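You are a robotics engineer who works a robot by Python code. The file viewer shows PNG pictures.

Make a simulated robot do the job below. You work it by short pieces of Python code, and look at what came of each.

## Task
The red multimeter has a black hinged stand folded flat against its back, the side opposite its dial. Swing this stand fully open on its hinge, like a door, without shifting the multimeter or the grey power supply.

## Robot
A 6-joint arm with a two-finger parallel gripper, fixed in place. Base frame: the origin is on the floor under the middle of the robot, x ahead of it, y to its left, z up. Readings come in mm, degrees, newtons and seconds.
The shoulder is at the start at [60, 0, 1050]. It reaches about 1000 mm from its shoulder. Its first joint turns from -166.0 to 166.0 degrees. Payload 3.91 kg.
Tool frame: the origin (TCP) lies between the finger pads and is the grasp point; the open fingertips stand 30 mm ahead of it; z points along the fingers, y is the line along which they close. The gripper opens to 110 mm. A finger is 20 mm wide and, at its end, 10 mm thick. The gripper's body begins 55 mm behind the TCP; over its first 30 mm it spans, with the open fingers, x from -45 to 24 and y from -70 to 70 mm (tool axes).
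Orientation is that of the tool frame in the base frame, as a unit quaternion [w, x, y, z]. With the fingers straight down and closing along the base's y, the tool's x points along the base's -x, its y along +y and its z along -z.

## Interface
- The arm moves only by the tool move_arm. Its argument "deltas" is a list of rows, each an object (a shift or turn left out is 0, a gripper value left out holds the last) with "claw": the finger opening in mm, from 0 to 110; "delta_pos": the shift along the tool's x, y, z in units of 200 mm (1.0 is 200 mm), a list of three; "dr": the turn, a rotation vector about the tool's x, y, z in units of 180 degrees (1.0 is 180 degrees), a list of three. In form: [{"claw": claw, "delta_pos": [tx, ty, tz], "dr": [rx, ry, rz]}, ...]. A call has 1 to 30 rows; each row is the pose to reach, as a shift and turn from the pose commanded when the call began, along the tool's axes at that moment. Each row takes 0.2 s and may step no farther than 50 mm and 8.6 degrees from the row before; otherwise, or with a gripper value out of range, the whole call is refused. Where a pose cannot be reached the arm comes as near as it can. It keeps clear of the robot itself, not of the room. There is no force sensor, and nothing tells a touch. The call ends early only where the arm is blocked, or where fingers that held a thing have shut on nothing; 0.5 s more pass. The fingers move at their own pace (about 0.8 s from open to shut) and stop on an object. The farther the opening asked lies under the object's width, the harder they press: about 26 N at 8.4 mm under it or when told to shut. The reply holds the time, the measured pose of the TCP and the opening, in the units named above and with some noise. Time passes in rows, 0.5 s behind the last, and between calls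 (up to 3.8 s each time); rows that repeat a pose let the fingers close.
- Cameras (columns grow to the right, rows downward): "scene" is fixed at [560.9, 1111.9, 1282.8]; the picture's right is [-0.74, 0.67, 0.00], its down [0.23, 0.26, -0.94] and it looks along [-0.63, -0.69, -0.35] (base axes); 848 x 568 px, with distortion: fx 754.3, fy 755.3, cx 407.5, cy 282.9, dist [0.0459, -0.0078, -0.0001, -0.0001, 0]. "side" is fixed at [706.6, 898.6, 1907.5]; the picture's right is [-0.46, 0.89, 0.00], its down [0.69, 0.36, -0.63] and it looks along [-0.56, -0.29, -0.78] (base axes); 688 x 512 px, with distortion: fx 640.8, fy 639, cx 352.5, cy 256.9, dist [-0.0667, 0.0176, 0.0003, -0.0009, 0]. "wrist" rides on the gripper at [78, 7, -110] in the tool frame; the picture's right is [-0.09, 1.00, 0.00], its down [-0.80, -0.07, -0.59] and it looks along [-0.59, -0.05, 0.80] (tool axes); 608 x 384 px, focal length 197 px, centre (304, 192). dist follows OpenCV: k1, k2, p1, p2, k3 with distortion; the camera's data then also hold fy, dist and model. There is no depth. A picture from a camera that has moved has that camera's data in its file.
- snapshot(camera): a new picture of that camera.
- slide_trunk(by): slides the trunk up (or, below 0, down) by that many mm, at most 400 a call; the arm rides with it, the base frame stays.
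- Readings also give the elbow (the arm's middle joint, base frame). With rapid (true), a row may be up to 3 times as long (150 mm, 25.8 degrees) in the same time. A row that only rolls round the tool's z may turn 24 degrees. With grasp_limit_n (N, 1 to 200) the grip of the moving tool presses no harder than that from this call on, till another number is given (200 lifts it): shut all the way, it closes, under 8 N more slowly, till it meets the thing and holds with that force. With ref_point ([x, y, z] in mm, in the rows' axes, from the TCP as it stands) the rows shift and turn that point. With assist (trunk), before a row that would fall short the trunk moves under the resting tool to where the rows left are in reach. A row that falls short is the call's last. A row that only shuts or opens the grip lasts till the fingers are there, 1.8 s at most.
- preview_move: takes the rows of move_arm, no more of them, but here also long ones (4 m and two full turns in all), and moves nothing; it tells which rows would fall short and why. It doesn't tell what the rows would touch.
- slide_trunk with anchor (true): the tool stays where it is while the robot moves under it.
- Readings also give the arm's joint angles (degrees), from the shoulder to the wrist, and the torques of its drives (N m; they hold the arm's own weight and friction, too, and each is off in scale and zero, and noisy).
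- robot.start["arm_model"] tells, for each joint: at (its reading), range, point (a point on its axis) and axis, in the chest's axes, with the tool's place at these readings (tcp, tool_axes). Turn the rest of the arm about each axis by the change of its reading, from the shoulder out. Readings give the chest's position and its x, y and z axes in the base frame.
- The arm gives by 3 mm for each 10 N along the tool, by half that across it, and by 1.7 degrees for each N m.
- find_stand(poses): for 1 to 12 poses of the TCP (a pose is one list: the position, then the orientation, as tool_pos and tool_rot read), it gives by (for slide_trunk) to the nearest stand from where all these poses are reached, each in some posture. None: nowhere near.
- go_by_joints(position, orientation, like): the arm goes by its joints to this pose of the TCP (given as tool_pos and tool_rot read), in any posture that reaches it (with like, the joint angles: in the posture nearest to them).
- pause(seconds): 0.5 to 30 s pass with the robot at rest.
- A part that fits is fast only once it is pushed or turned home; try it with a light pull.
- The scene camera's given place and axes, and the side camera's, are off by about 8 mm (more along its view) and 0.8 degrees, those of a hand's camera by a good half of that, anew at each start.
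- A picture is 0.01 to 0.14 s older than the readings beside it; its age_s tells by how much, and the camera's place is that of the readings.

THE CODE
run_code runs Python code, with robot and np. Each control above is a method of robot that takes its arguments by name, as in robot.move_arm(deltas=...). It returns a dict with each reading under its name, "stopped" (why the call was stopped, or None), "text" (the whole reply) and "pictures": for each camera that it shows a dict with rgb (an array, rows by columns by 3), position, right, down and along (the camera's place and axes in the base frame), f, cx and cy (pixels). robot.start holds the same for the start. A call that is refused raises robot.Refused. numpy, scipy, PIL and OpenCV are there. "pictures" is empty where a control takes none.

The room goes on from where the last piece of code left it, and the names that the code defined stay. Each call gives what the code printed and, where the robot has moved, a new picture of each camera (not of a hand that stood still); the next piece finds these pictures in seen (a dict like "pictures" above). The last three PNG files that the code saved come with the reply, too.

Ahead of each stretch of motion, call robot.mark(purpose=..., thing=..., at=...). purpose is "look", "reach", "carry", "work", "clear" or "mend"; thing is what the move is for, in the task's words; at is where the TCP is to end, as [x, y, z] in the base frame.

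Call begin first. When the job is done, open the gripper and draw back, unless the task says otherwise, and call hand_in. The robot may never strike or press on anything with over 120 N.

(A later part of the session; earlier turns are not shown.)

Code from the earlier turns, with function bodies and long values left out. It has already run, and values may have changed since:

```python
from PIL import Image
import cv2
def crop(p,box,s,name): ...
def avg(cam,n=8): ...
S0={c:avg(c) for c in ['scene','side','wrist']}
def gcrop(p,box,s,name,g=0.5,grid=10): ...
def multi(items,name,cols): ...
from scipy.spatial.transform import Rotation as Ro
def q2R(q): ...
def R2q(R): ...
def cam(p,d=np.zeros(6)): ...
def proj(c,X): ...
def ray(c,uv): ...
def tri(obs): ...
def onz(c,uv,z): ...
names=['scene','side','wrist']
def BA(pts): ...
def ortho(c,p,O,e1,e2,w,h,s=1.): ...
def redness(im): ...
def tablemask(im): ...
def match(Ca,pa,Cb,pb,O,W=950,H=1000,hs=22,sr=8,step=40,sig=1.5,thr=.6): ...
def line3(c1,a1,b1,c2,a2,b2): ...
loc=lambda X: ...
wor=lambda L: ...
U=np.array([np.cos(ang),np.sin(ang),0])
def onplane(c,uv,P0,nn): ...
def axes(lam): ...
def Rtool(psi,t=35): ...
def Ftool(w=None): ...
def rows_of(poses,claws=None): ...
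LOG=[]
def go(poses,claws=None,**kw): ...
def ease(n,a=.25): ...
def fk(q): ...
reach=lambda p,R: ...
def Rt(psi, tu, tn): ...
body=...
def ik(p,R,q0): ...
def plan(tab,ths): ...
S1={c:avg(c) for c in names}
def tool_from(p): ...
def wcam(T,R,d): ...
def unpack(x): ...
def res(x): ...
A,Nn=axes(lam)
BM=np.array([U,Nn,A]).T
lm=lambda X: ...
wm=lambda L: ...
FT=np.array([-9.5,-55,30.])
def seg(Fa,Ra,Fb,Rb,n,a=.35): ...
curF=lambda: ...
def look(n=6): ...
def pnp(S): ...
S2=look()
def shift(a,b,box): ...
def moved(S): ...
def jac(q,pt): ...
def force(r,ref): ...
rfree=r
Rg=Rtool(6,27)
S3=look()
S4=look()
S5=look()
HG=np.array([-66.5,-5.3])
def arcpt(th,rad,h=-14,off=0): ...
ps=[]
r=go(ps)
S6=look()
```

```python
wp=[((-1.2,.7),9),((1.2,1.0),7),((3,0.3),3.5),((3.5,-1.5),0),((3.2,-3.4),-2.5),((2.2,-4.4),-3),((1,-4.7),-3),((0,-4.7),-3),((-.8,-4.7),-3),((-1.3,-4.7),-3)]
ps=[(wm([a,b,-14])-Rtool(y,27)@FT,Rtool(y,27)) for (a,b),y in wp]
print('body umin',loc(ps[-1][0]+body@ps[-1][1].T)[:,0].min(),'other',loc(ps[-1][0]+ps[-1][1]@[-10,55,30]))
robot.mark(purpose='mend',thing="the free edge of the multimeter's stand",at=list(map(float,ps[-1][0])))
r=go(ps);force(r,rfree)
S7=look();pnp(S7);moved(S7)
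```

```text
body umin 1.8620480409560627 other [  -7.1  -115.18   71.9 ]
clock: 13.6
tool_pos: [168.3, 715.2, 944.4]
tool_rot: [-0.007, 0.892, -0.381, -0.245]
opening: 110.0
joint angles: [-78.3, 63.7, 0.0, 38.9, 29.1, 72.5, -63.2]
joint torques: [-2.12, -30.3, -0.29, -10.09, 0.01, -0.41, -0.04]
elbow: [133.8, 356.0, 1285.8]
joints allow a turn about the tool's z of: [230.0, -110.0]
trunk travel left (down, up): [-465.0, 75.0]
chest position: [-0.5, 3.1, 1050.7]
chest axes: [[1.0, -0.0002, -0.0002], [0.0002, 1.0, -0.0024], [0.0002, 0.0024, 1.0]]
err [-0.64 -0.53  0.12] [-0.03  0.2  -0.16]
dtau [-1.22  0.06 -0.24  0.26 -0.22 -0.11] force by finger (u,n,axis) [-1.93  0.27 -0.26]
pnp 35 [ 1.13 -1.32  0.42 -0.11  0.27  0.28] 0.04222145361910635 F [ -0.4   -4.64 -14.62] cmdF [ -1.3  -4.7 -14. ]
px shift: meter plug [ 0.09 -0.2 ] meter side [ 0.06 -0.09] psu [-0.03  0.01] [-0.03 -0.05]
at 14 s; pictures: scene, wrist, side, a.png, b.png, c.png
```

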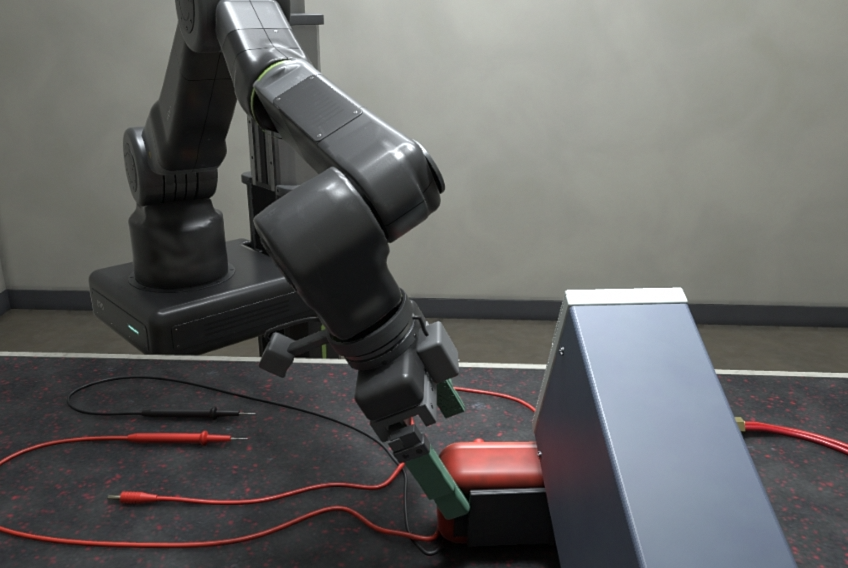

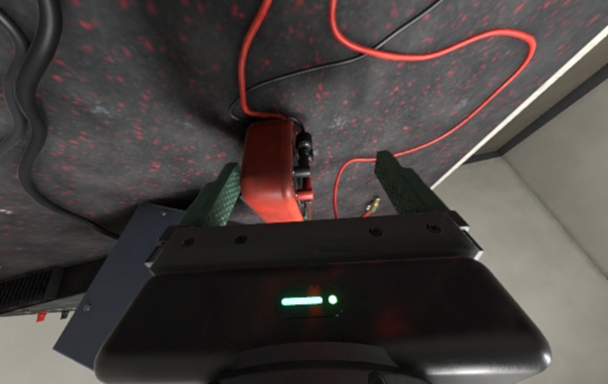

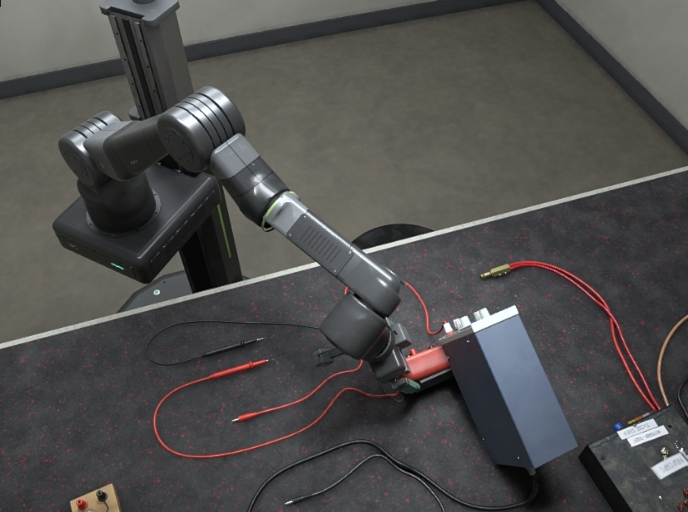

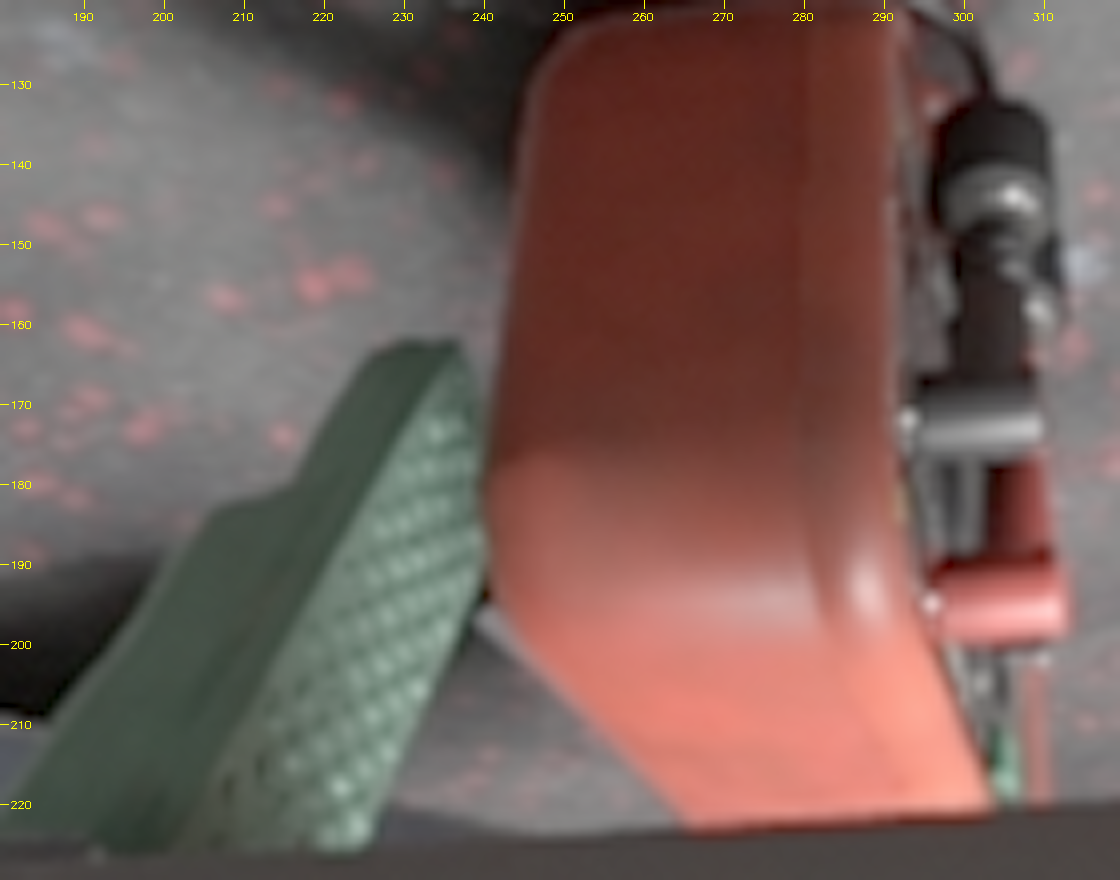

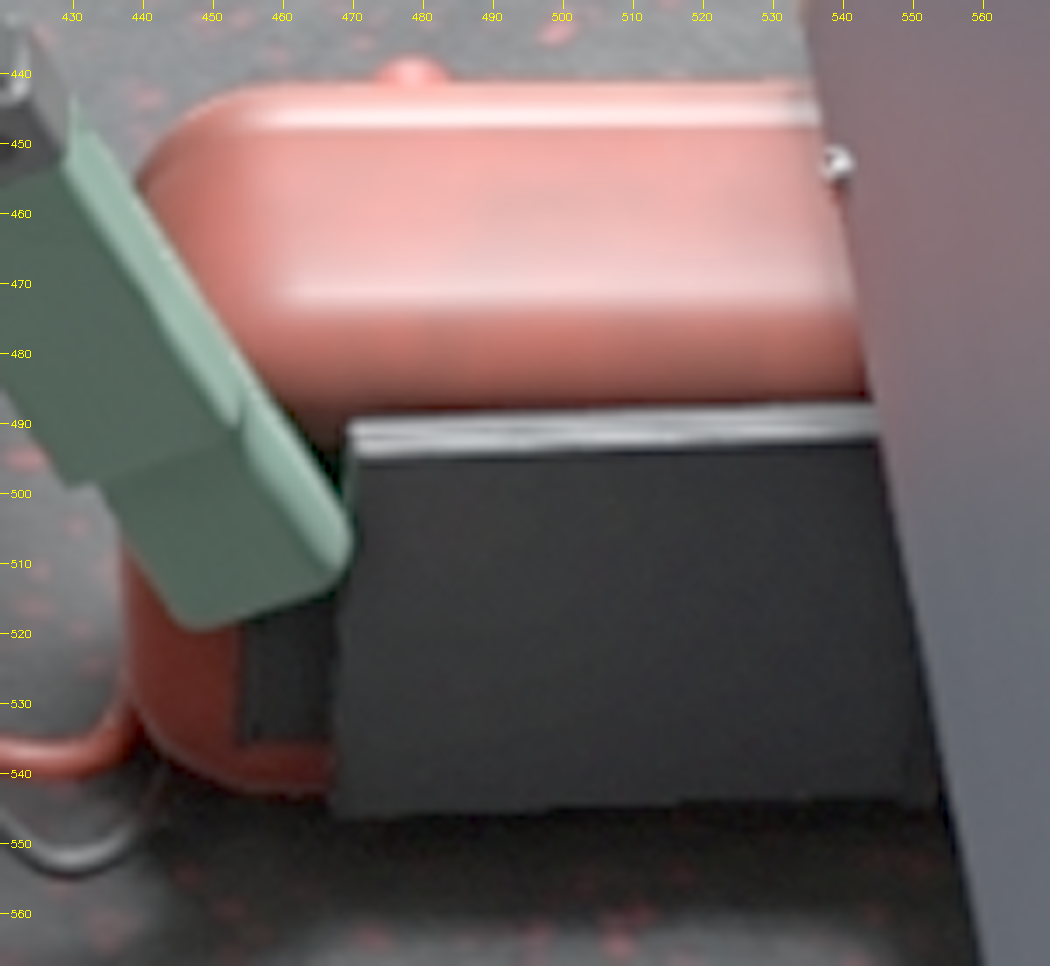

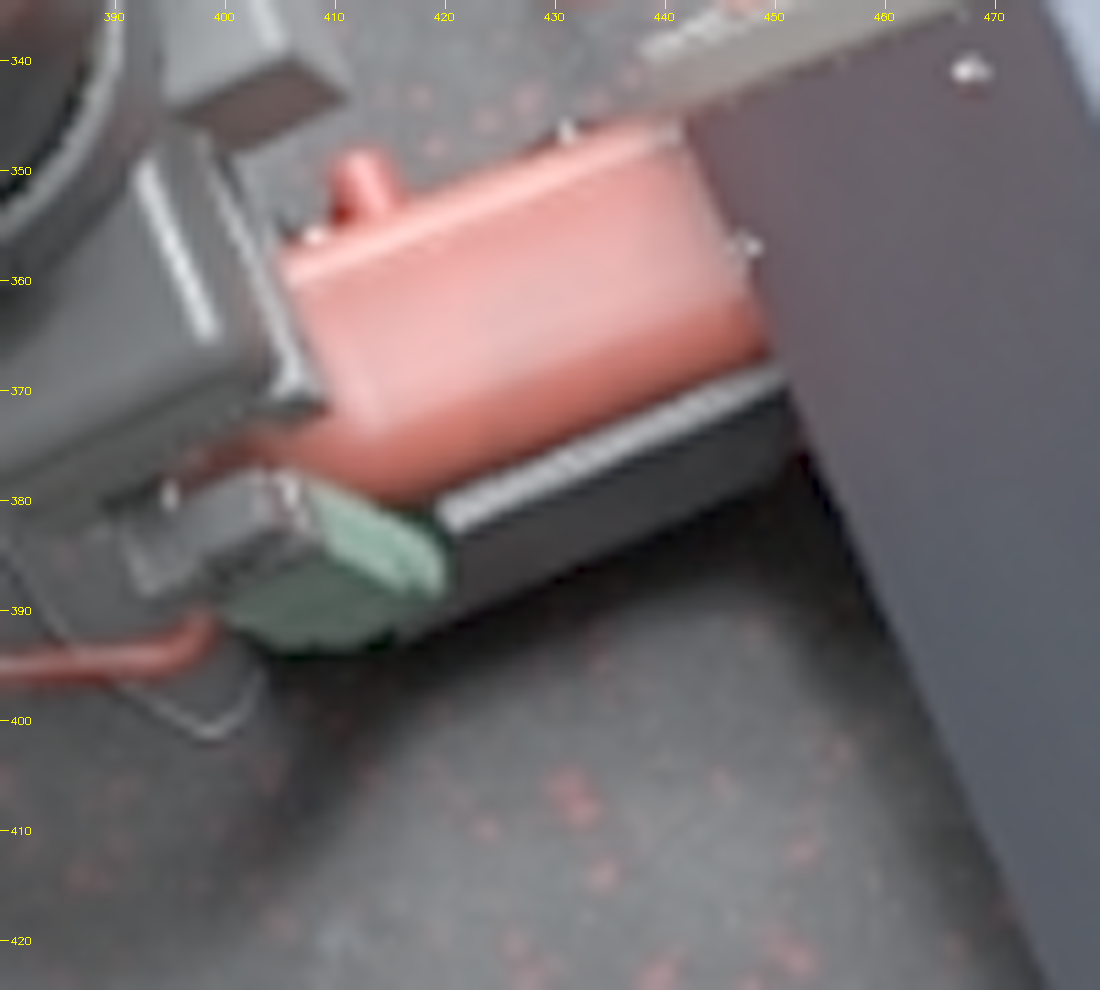

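```python
Rg=Rtool(-3,27)
ps=[(wm([a,b,-14])-Rg@FT,Rg) for a,b in [(-1.8,-4.7),(-2.05,-4.4),(-2.1,-3.8),(-2.1,-3.2),(-2.1,-2.7)]]
robot.mark(purpose='work',thing="the multimeter's black hinged stand",at=list(map(float,ps[-1][0])))
r=go(ps);force(r,rfree)
S8=look();pnp(S8);moved(S8)
def strip(S,xs=(478,490,510,535)):
    g=S['scene']['f32'][...,2];o=[]
    for x_ in xs:
        v=np.clip(g[486:512,x_-2:x_+3].mean(1)-45,0,None);o.append(486+(v*np.arange(len(v))).sum()/v.sum())
    return np.array(o)
print([strip(S) for S in (S0,S6,S7,S8)])
```

```text
clock: 15.1
tool_pos: [171.2, 717.7, 943.8]
tool_rot: [-0.008, 0.891, -0.384, -0.244]
opening: 110.0
joint angles: [-78.3, 64.2, 0.0, 38.2, 28.8, 72.7, -62.7]
joint torques: [-3.42, -31.06, -0.35, -9.73, 0.62, -0.52, -0.11]
elbow: [134.4, 358.9, 1282.9]
joints allow a turn about the tool's z of: [230.0, -110.0]
trunk travel left (down, up): [-465.0, 75.0]
chest position: [-0.3, 3.0, 1050.7]
chest axes: [[1.0, -0.0001, -0.0004], [0.0001, 1.0, -0.0024], [0.0004, 0.0024, 1.0]]
err [ 0.73  1.29 -0.13] [ 0.03  0.1  -0.54]
dtau [-2.52 -0.7   0.12  0.87 -0.33 -0.18] force by finger (u,n,axis) [-2.77 -1.79  0.43]
pnp 34 [ 1.36 -0.31  0.09 -0.05  0.06  0.13] 0.041906539823884266 F [ -0.61  -1.38 -14.73] cmdF [ -2.1  -2.7 -14. ]
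px shift: meter plug [ 0.11 -0.11] meter side [ 0.23 -0.09] psu [0.04 0.01] [-0.   -0.04]
[array([492.18, 491.83, 491.08, 490.14]), array([492.12, 491.81, 491.06, 490.07]), array([491.87, 491.57, 490.93, 489.91]), array([491.99, 491.67, 490.99, 489.94])]
at 15 s; pictures: scene, wrist, side, a.png, b.png, c.png
```

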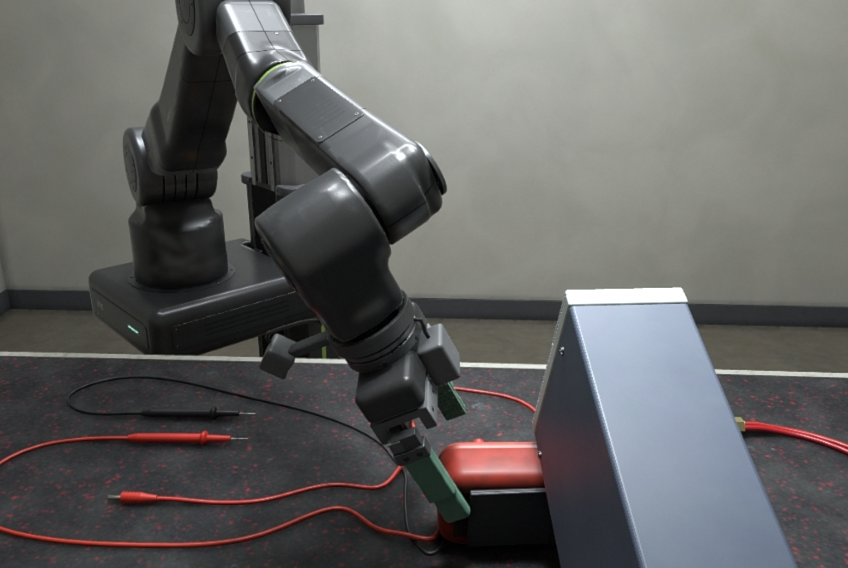

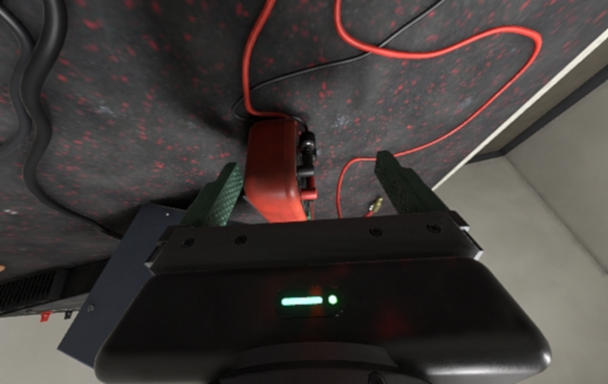

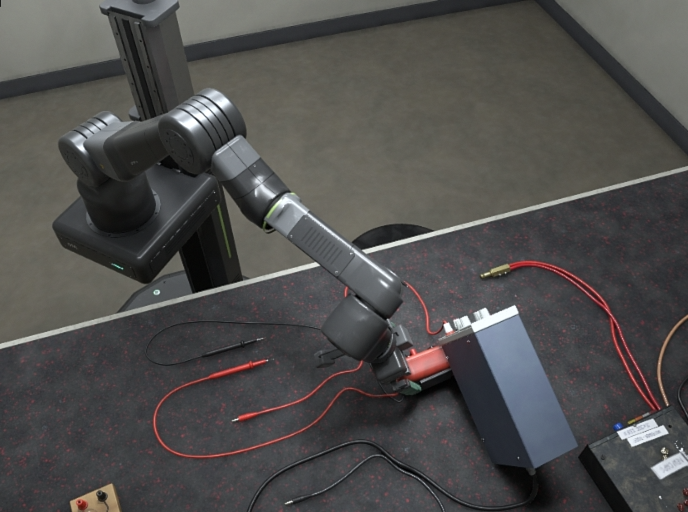

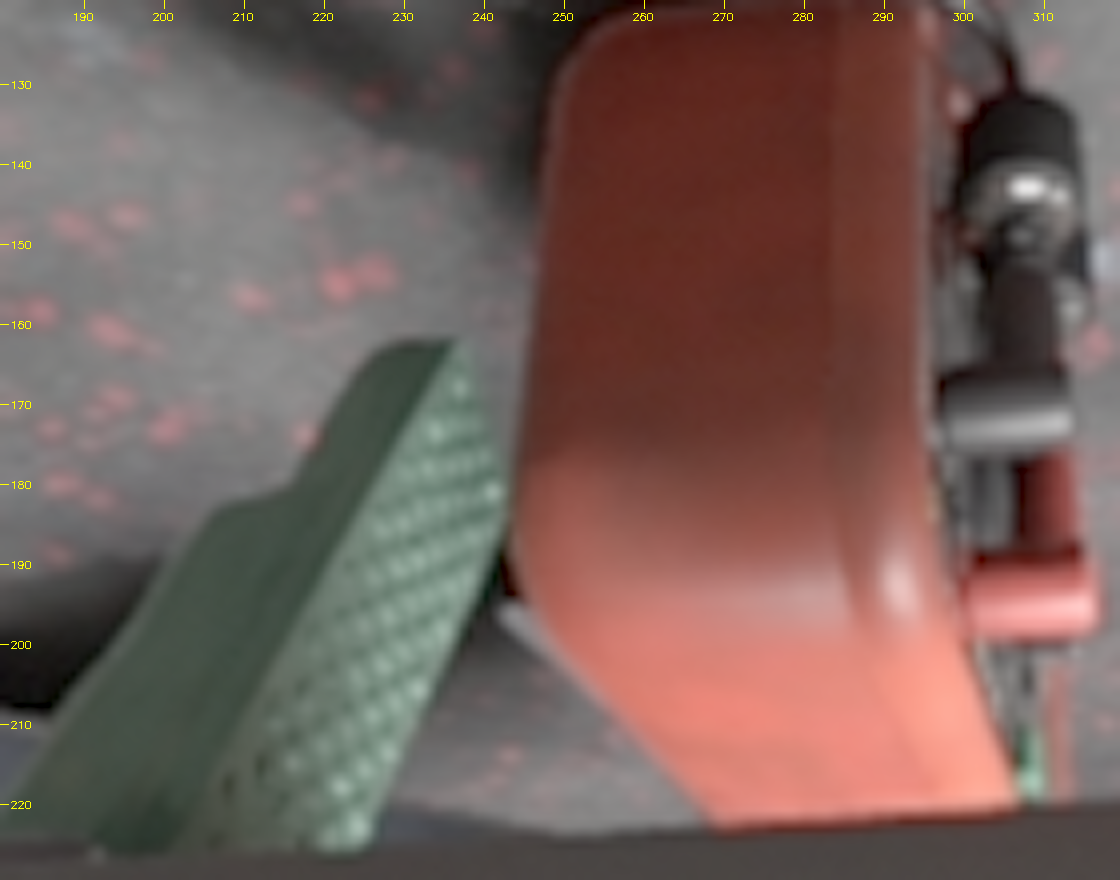

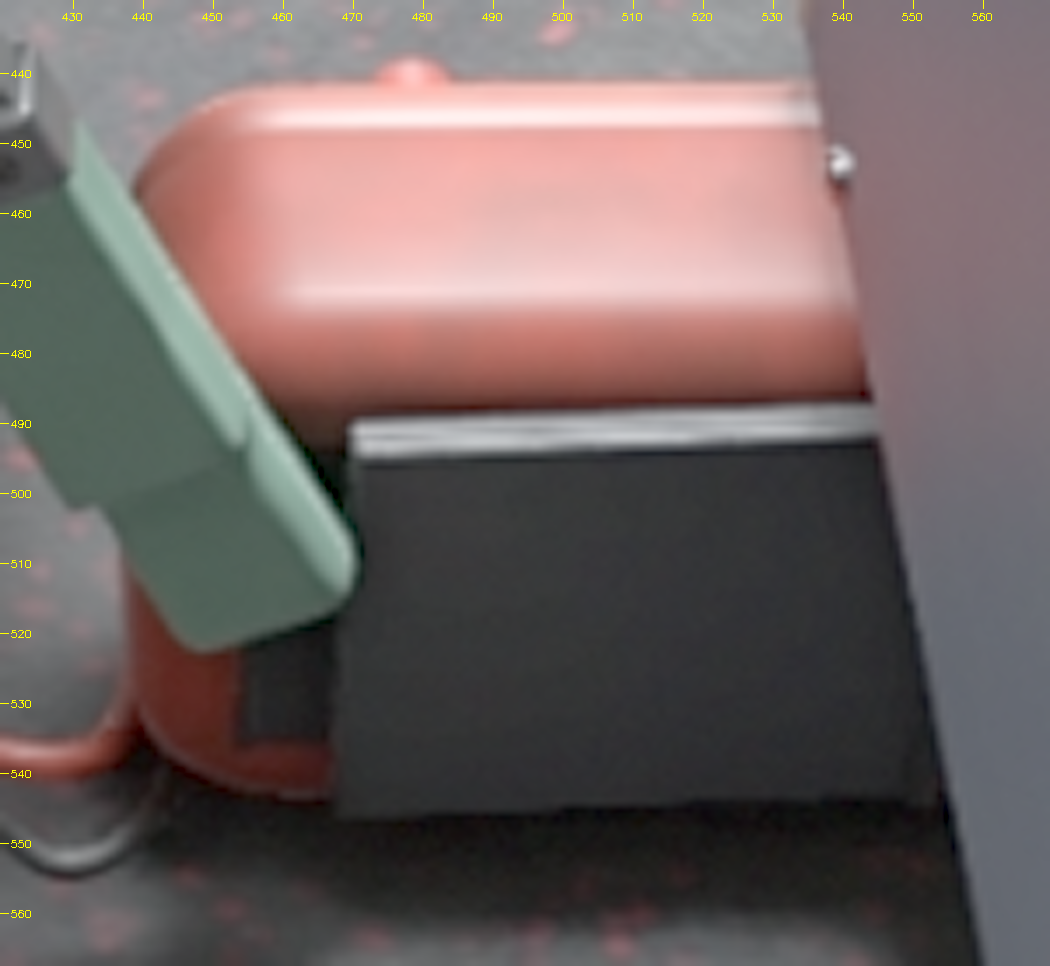

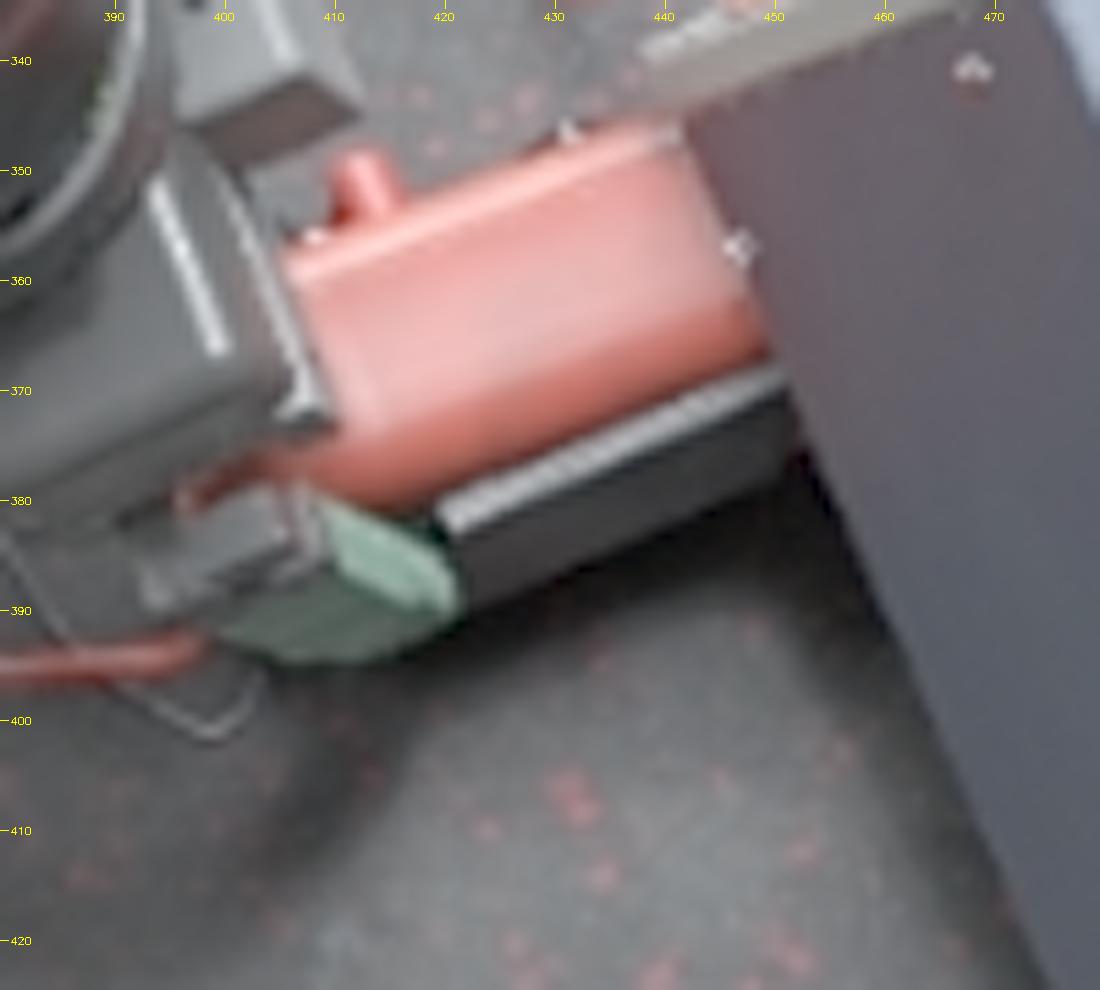

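```python
rp=robot.pause(seconds=0.5);print(rp['joint torques'],rp['joint angles'],rp['opening']);force(rp,rfree)
q=np.array(LOG[1][2]['joint angles'])
for p,R,rr in LOG:
    q,e=ik(p,R,q);print((np.array(rr['joint angles'])-q).round(2),rr['joint torques'])
print(jac(rp['joint angles'],FT)@BM)
a=S6['wrist']['f32'][170:215,232:262]; a=cv2.resize(a,None,fx=20,fy=20,interpolation=cv2.INTER_CUBIC)
b=S1['wrist']['f32'][160:205,255:285]; b=cv2.resize(b,None,fx=20,fy=20,interpolation=cv2.INTER_CUBIC)
Image.fromarray((255*np.clip(np.hstack([a,b])/110,0,1)**.5).astype(np.uint8)).save('a.png')
multi([(S1['wrist'],(360,140,430,220),9,.6),(S0['wrist'],(360,140,430,220),9,.8)],'b.png',2)
```

```text
[-2.96, -30.61, -0.27, -10.34, 0.63, -0.42, -0.14] [-78.3, 64.1, 0.0, 38.3, 28.8, 72.7, -62.7] 110.0
dtau [-2.06 -0.25 -0.49  0.88 -0.23 -0.21] force by finger (u,n,axis) [-3.14 -0.11  0.04]
[ 0.24 -0.69  0.    0.8  -0.12 -0.05 -0.27] [-0.83, -30.62, -0.09, -10.02, -0.22, -0.09, 0.04]
[-0.13 -0.93  0.    1.63 -0.03 -1.26 -0.35] [-0.9, -30.36, -0.26, -9.85, -0.25, -0.19, 0.07]
[-0.05 -0.94  0.    1.49 -0.04 -1.18 -0.37] [-1.01, -29.97, -0.33, -9.85, -0.28, -0.01, 0.08]
[-0.07 -0.95  0.    1.63 -0.04 -1.26 -0.35] [-1.05, -30.41, -0.37, -9.98, -0.21, -0.01, 0.06]
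[-0.1  -1.01  0.    1.66 -0.04 -1.28 -0.25] [-2.71, -30.6, -0.34, -10.38, 0.38, -0.2, -0.09]
[-0.   -0.94  0.    1.62  0.26 -1.33 -0.46] [-0.7, -31.53, -0.31, -8.83, -0.06, 0.37, 0.04]
[ 0.06 -0.75  0.    1.13  0.37 -0.67 -0.31] [-2.12, -30.3, -0.29, -10.09, 0.01, -0.41, -0.04]
[ 0.04 -0.58  0.    1.05  0.11 -0.74  0.06] [-3.42, -31.06, -0.35, -9.73, 0.62, -0.52, -0.11]
[[ 0.66  0.4   0.07]
 [ 0.07  0.02 -0.78]
 [ 0.18 -0.25 -0.46]
 [-0.2  -0.11  0.01]
 [ 0.06 -0.21 -0.1 ]
 [ 0.05  0.01 -0.03]]
at 16 s; pictures: scene, wrist, side, a.png, t.png, b.png
```

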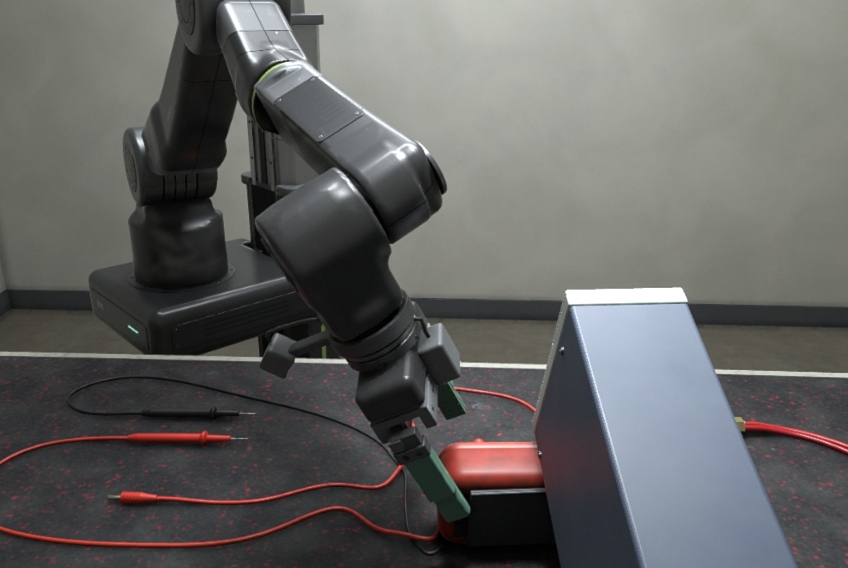

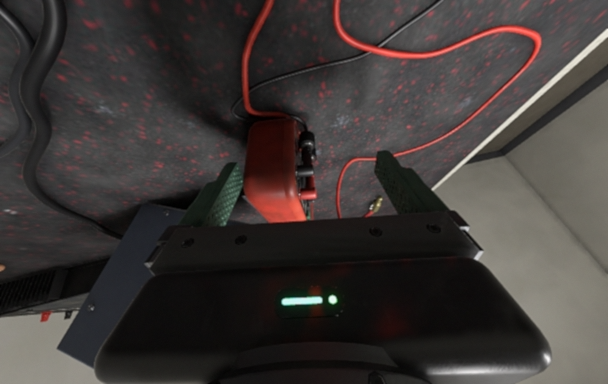

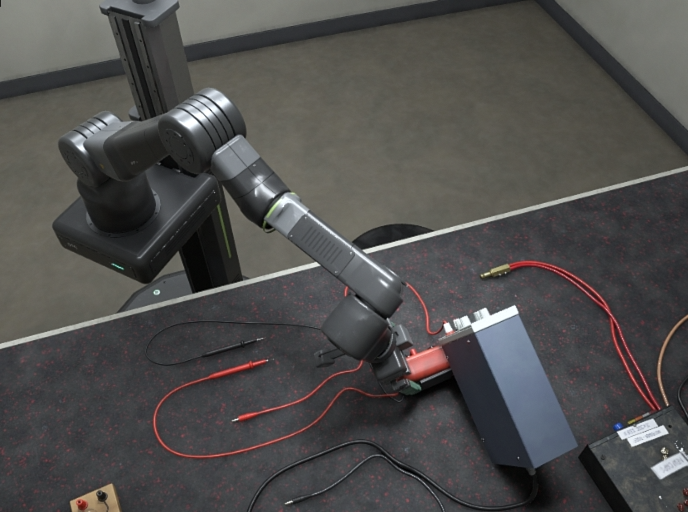

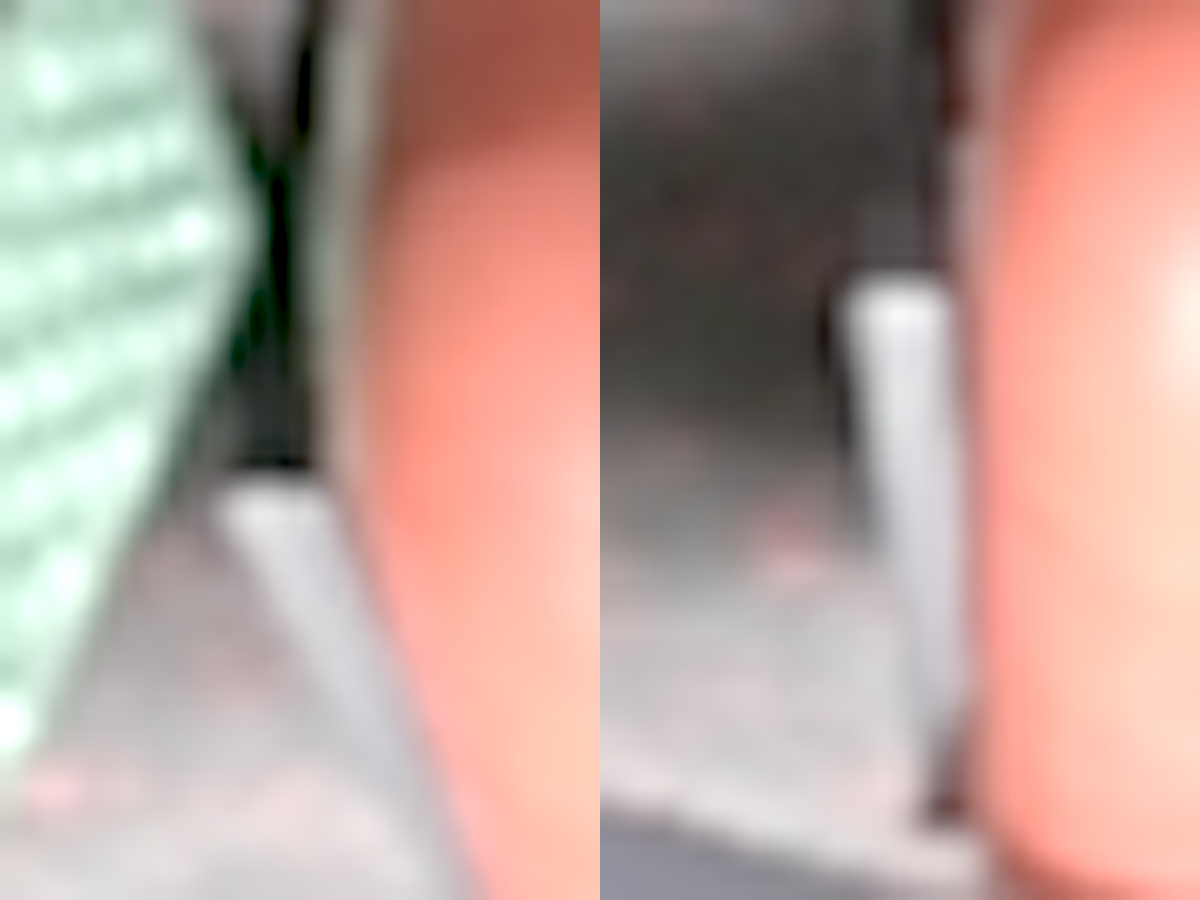

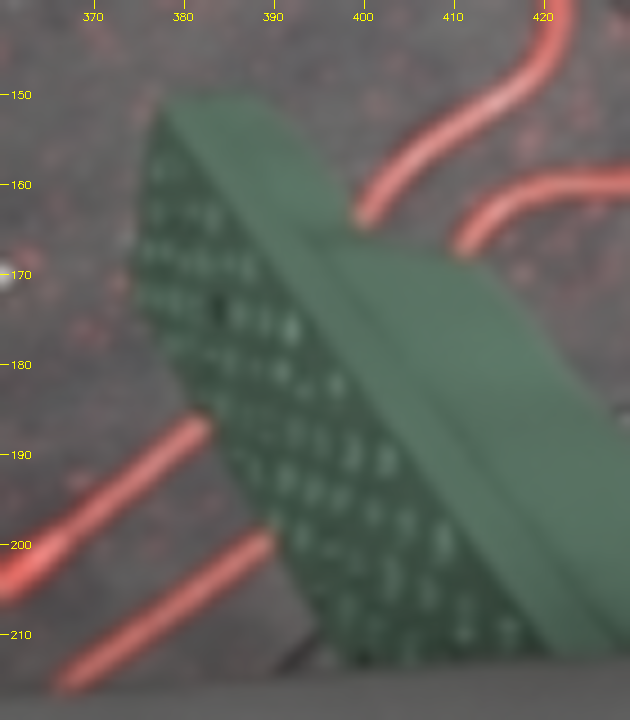

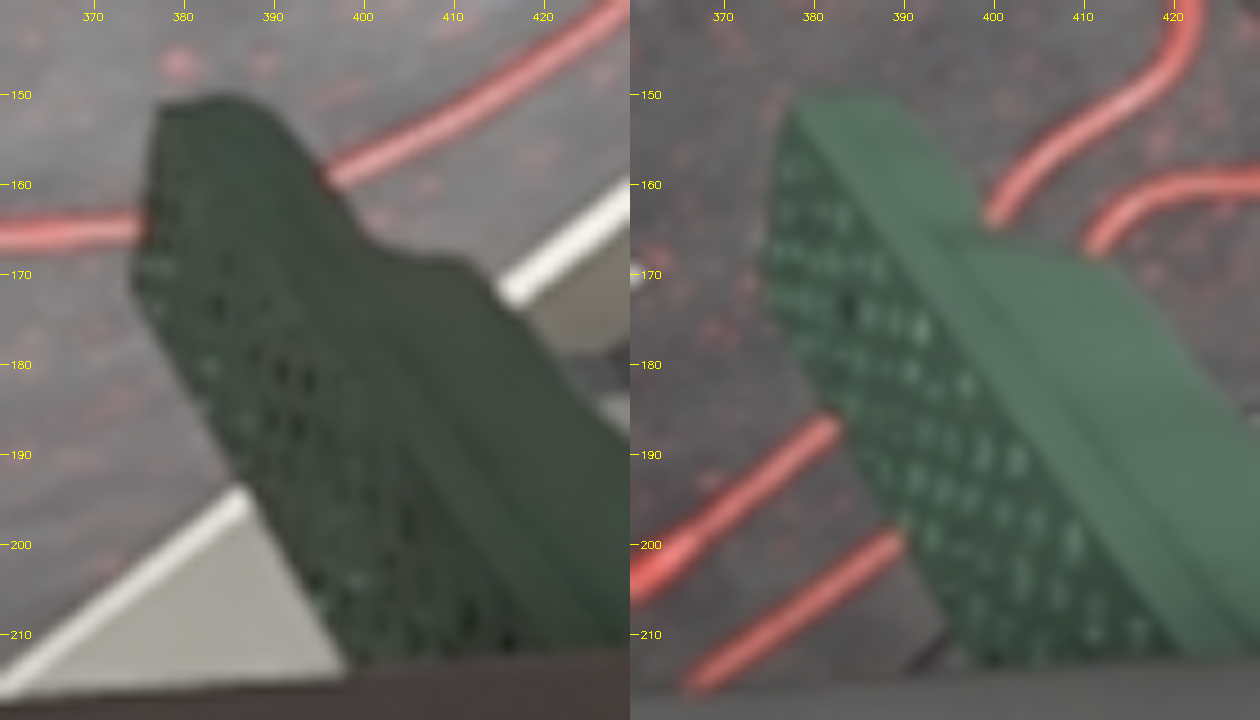

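```python
S9={c:avg(c,6) for c in names};pnp(S9);moved(S9);print(strip(S9))
print(shift(S7['scene'],S8['scene'],(398,430,420,455)),shift(S8['scene'],S9['scene'],(398,430,420,455)))
print(r['pictures'].keys(), r['clock'], rp['clock'])
for k,p in r['pictures'].items():
    p['f32']=p['rgb'].astype(float)
if r['pictures']:
    pnp(r['pictures']);print(strip(r['pictures']))
```

```text
pnp 38 [ 1.38 -0.36  0.09 -0.04  0.07  0.12] 0.04443567256191728 F [ -0.71  -1.8  -14.51] cmdF [ -2.1  -2.7 -14. ]
px shift: meter plug [ 0.19 -0.1 ] meter side [ 0.22 -0.09] psu [0.08 0.03] [ 0.   -0.03]
[492.02 491.69 490.99 489.95]
[0.29 2.93] [ 0.2  -0.82]
dict_keys([]) 15.1 15.6
at 16 s; pictures: none, as the robot has not moved
```

```python
from scipy.interpolate import PchipInterpolator as PI
GT=np.array([9.5,-55,30.])
def Rl(psi,t,lean):
    return Ro.from_rotvec(A*np.radians(psi)).as_matrix()@Ro.from_rotvec(U*np.radians(lean)).as_matrix()@Rtool(0,t)
Rtop=Rl(0,16,20)
Fend=lm(wm([-4.5,-3.8,1.5])+Rtop@(FT-GT));print(Fend)
kf=np.array([[0,-2.1,-2.7,-14,-3,27,0],[2,2.5,-2.2,-12,-3,26,1],[4,2.5,-1.5,-2,-2,24,5],[6,-2,-1.5,9,-1.5,21,10],[8,-12,-2.5,12,-.7,18,15],[10,Fend[0]+2,-4.5,10,0,16.3,19],[12,*Fend,0,16,20]])
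f=PI(kf[:,0],kf[:,1:]);ps=[]
for i in range(1,13):
    v=f(i);R=Rl(*v[3:]);p=wm(v[:3])-R@FT;ps.append((p,R))
    E=lm(p+np.array([[x_,-55,30] for x_ in np.linspace(-10,10,11)])@R.T)
    print(i,lm(p+R@GT),'clear',np.max(E[:,[0,2]],1).min().round(1),'other',loc(p+R@[10,65,30]),loc(p+body@R.T)[:,0].min().round())
robot.mark(purpose='mend',thing="the top edge of the multimeter's stand",at=list(map(float,ps[-1][0])))
r=go(ps)
r=rfree2=robot.pause(seconds=0.5);print(r['joint torques'])
S10=look();T,R=pnp(S10);print('G',lm(T+R@GT));moved(S10);print(strip(S10))
```

```text
[-22.76  -5.59   6.42]
1 [ 18.03  -3.32 -21.93] clear 0.6 other [  12.6  -125.26   64.53] 4.0
2 [ 19.56  -2.95 -20.33] clear 2.1 other [  14.13 -124.85   64.6 ] 4.0
3 [ 19.7   -2.18 -15.95] clear 2.0 other [  15.15 -123.86   65.38] 3.0
4 [19.87 -1.43 -9.7 ] clear 2.0 other [  16.56 -122.6    66.52] 2.0
5 [18.59 -1.09 -3.01] clear 3.6 other [  15.83 -121.45   67.98] -1.0
6 [15.76 -0.78  2.29] clear 6.4 other [  13.54 -120.34   67.79] -7.0
7 [11.34 -0.81  4.93] clear 6.7 other [   9.93 -119.8    65.02] -13.0
8 [ 6.09 -1.2   6.33] clear 6.6 other [   5.55 -119.61   61.4 ] -20.0
9 [ 1.04 -1.92  6.04] clear 5.9 other [   1.41 -119.84   56.35] -26.0
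10 [-2.53 -2.76  4.96] clear 4.8 other [  -1.65 -120.36   52.03] -31.0
11 [-3.92 -3.37  3.48] clear 3.3 other [  -3.03 -120.97   49.23] -32.0
12 [-4.5 -3.8  1.5] clear 1.4 other [  -3.62 -121.63   46.74] -33.0
clock: 18.2
tool_pos: [147.6, 725.6, 947.9]
tool_rot: [-0.132, 0.928, -0.333, -0.101]
opening: 110.0
joint angles: [-86.2, 59.0, 0.0, 49.4, 8.6, 54.0, -58.3]
joint torques: [-0.95, -29.41, -0.43, -9.16, -0.78, -0.57, 0.08]
elbow: [80.3, 340.3, 1313.2]
joints allow a turn about the tool's z of: [230.0, -110.0]
trunk travel left (down, up): [-465.0, 75.0]
chest position: [0.9, 2.4, 1050.2]
chest axes: [[1.0, 0.0, 0.0003], [0.0, 1.0, -0.0025], [-0.0003, 0.0025, 1.0]]
err [ 0.13 -1.43 -1.1 ] [ 0.24  0.25 -0.2 ]
[-0.59, -28.74, -0.29, -9.91, -0.7, -0.49, 0.05]
pnp 36 [ 0.81 -1.79  0.82 -0.32  0.13  0.08] 0.04831618243538571 F [-22.69  -5.34   6.36] cmdF [-22.76  -5.59   6.42]
G [-4.43 -3.57  1.45]
px shift: meter plug [-5.25 -7.43] meter side [ 6.11 -3.14] psu [0.04 0.02] [-0.01 -0.03]
code23:10: RuntimeWarning: invalid value encountered in scalar divide
  v=np.clip(g[486:512,x_-2:x_+3].mean(1)-45,0,None);o.append(486+(v*np.arange(len(v))).sum()/v.sum())
[   nan    nan 490.99 489.93]
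at 19 s; pictures: scene, wrist, side, a.png, b.png, c.png
```

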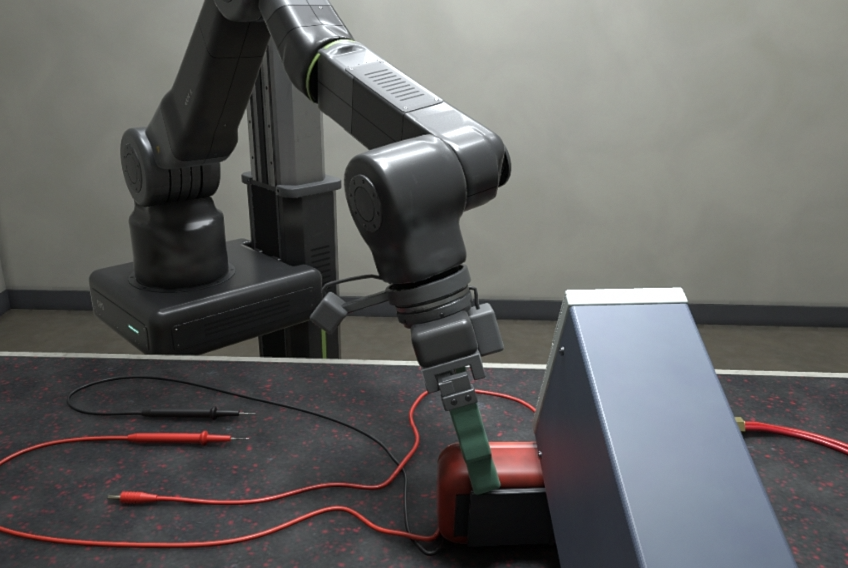

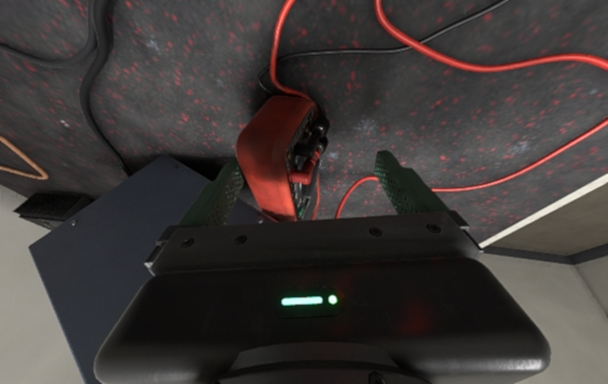

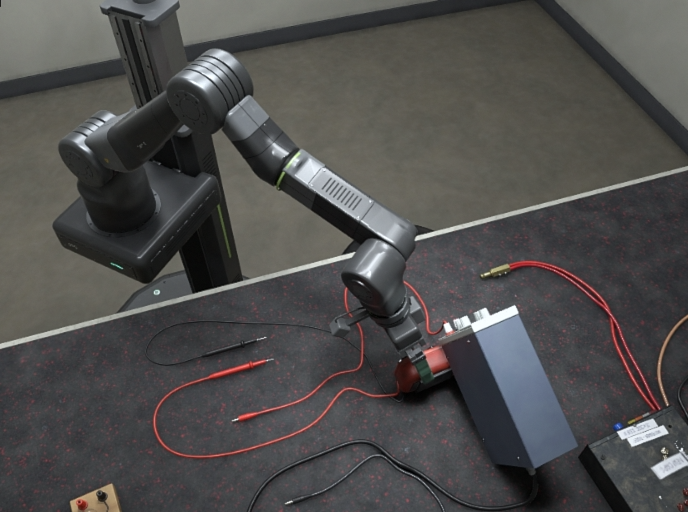

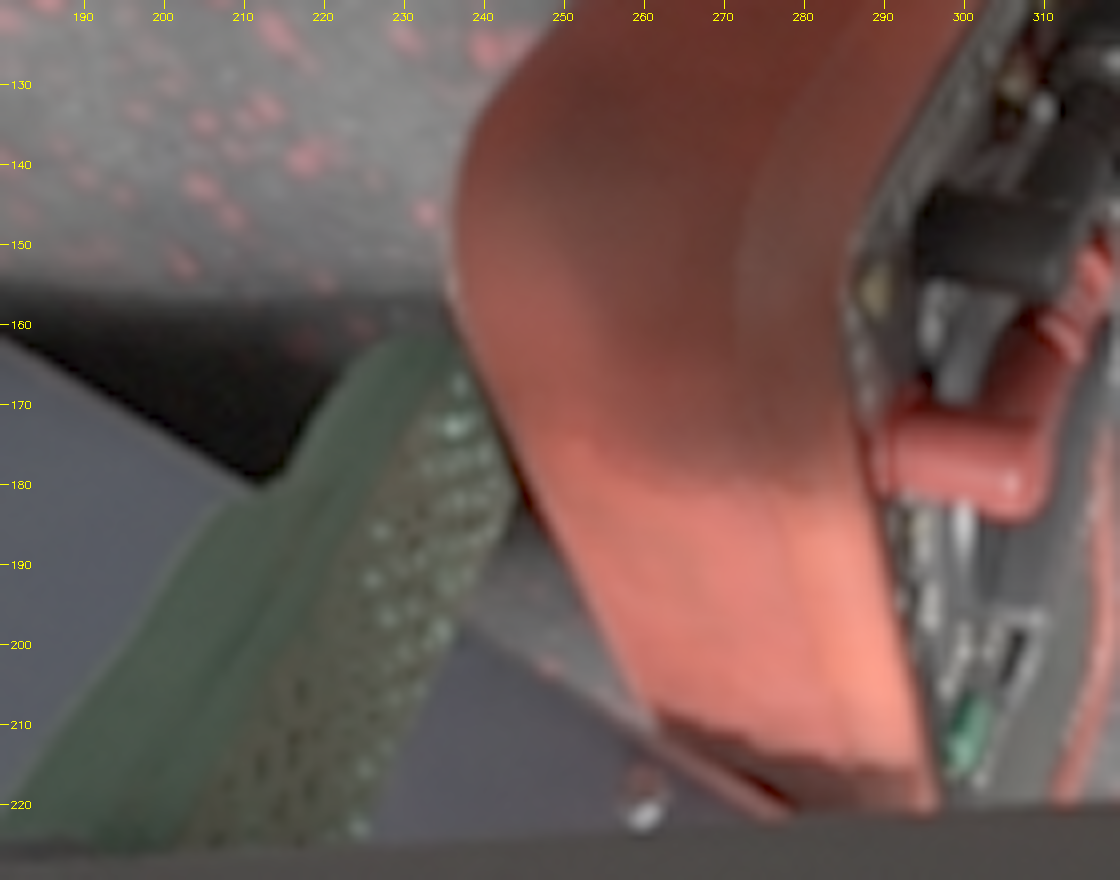

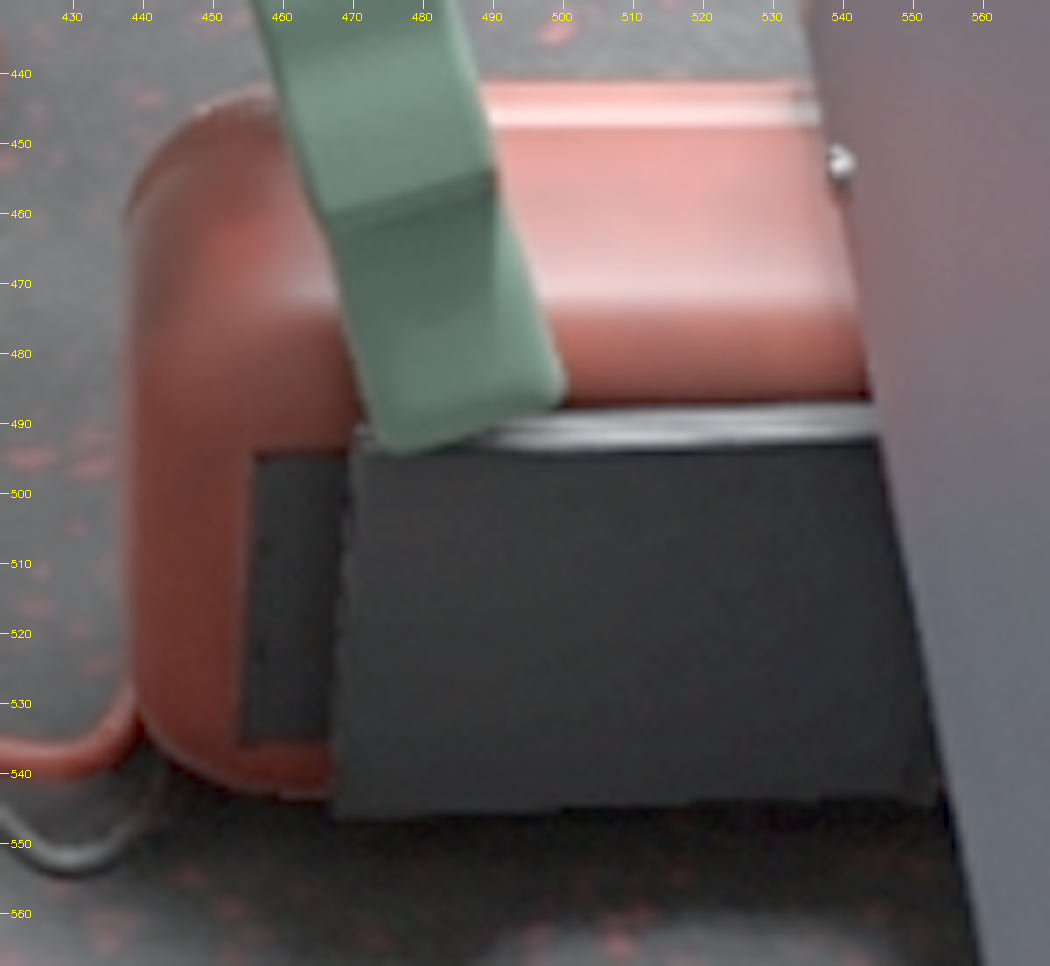

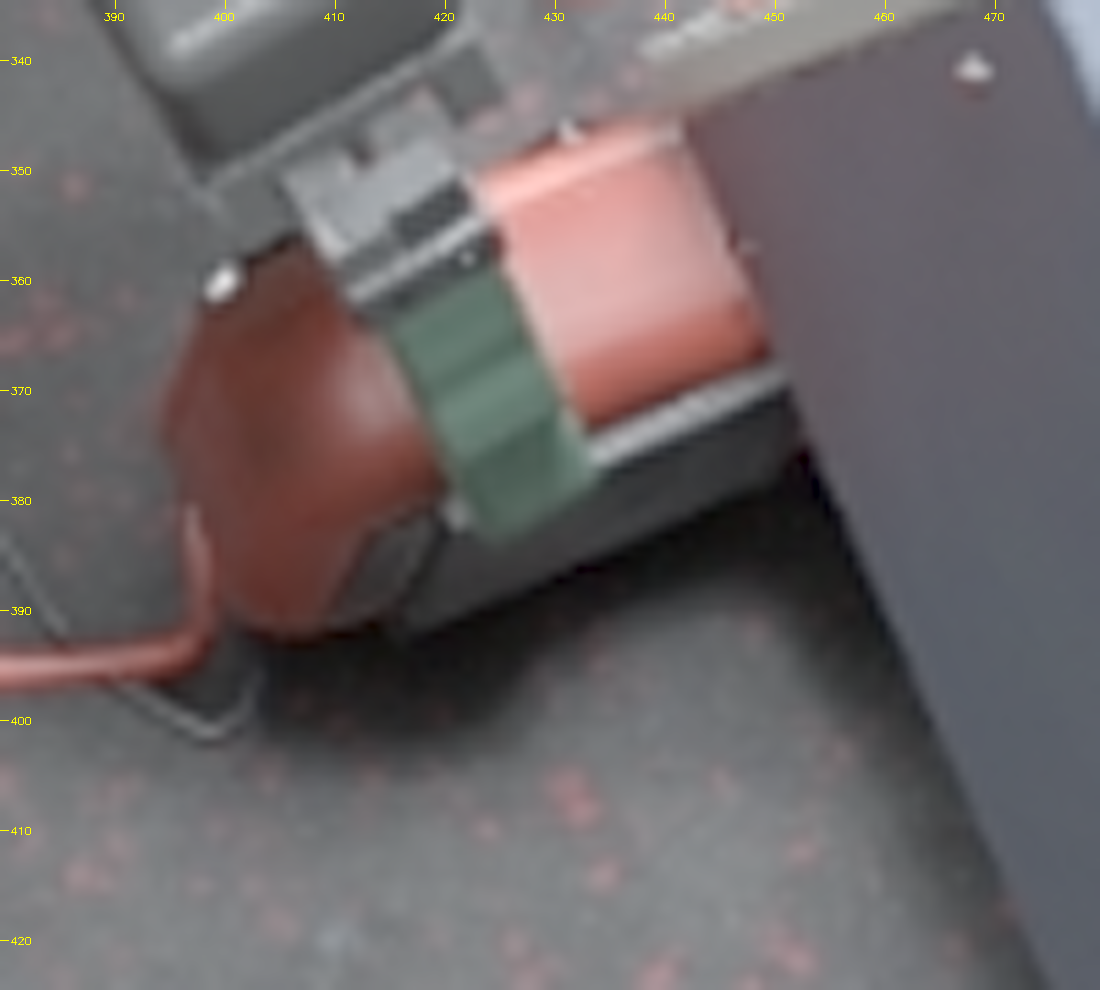

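```python
def moved(S):
    print('px shift: meter top',shift(S0['scene'],S['scene'],(512,437,530,452))[1].round(2),'meter end',shift(S0['scene'],S['scene'],(434,520,460,546)),'psu',shift(S0['scene'],S['scene'],(660,278,700,315)),shift(S0['side'],S['side'],(500,298,525,325)))
ps=[(wm(L)-Rtop@GT,Rtop) for L in [(-4.5,-4.1,0.3),(-4.5,-4.3,-.8),(-4.5,-4.3,-1.6),(-4.5,-4.3,-2.1),(-4.5,-4.3,-2.3)]]
robot.mark(purpose='work',thing="the top edge of the multimeter's stand",at=list(map(float,ps[-1][0])))
r=go(ps);force(r,rfree2)
r=robot.pause(seconds=0.5);force(r,rfree2)
S11=look();T,R=pnp(S11);print('G',lm(T+R@GT));moved(S11);print(strip(S11,(505,515,535)),strip(S10,(505,515,535)))
```

```text
clock: 19.8
tool_pos: [145.7, 725.9, 947.0]
tool_rot: [-0.134, 0.928, -0.332, -0.101]
opening: 110.0
joint angles: [-86.3, 59.0, 0.0, 49.8, 8.4, 53.2, -58.3]
joint torques: [-0.9, -26.69, -0.15, -7.2, -0.53, 0.03, 0.14]
elbow: [83.3, 342.1, 1311.1]
joints allow a turn about the tool's z of: [230.0, -110.0]
trunk travel left (down, up): [-465.0, 75.0]
chest position: [0.8, 2.2, 1050.2]
chest axes: [[1.0, 0.0, 0.0003], [0.0, 1.0, -0.0024], [-0.0003, 0.0024, 1.0]]
err [-1.51 -1.29  1.66] [ 0.47  0.33 -0.12]
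dtau [-0.31  2.05  2.71  0.17  0.52  0.09] force by finger (u,n,axis) [ 1.73 -2.91 -2.73]
dtau [-0.35  2.3   2.12  0.25  0.62  0.07] force by finger (u,n,axis) [ 0.86 -1.64 -2.97]
pnp 36 [ 1.4  -1.32  0.77 -0.33  0.03  0.1 ] 0.04333191127830105 F [-23.36  -5.74   4.62] cmdF [-22.76  -6.09   2.62]
G [-5.09 -3.92 -0.28]
px shift: meter top -0.09 meter end [ 0.02 -0.23] psu [0.06 0.01] [ 0.03 -0.04]
[491.07 490.82 489.91] [491.07 490.83 489.93]
at 20 s; pictures: scene, wrist, side, a.png, b.png, c.png
```

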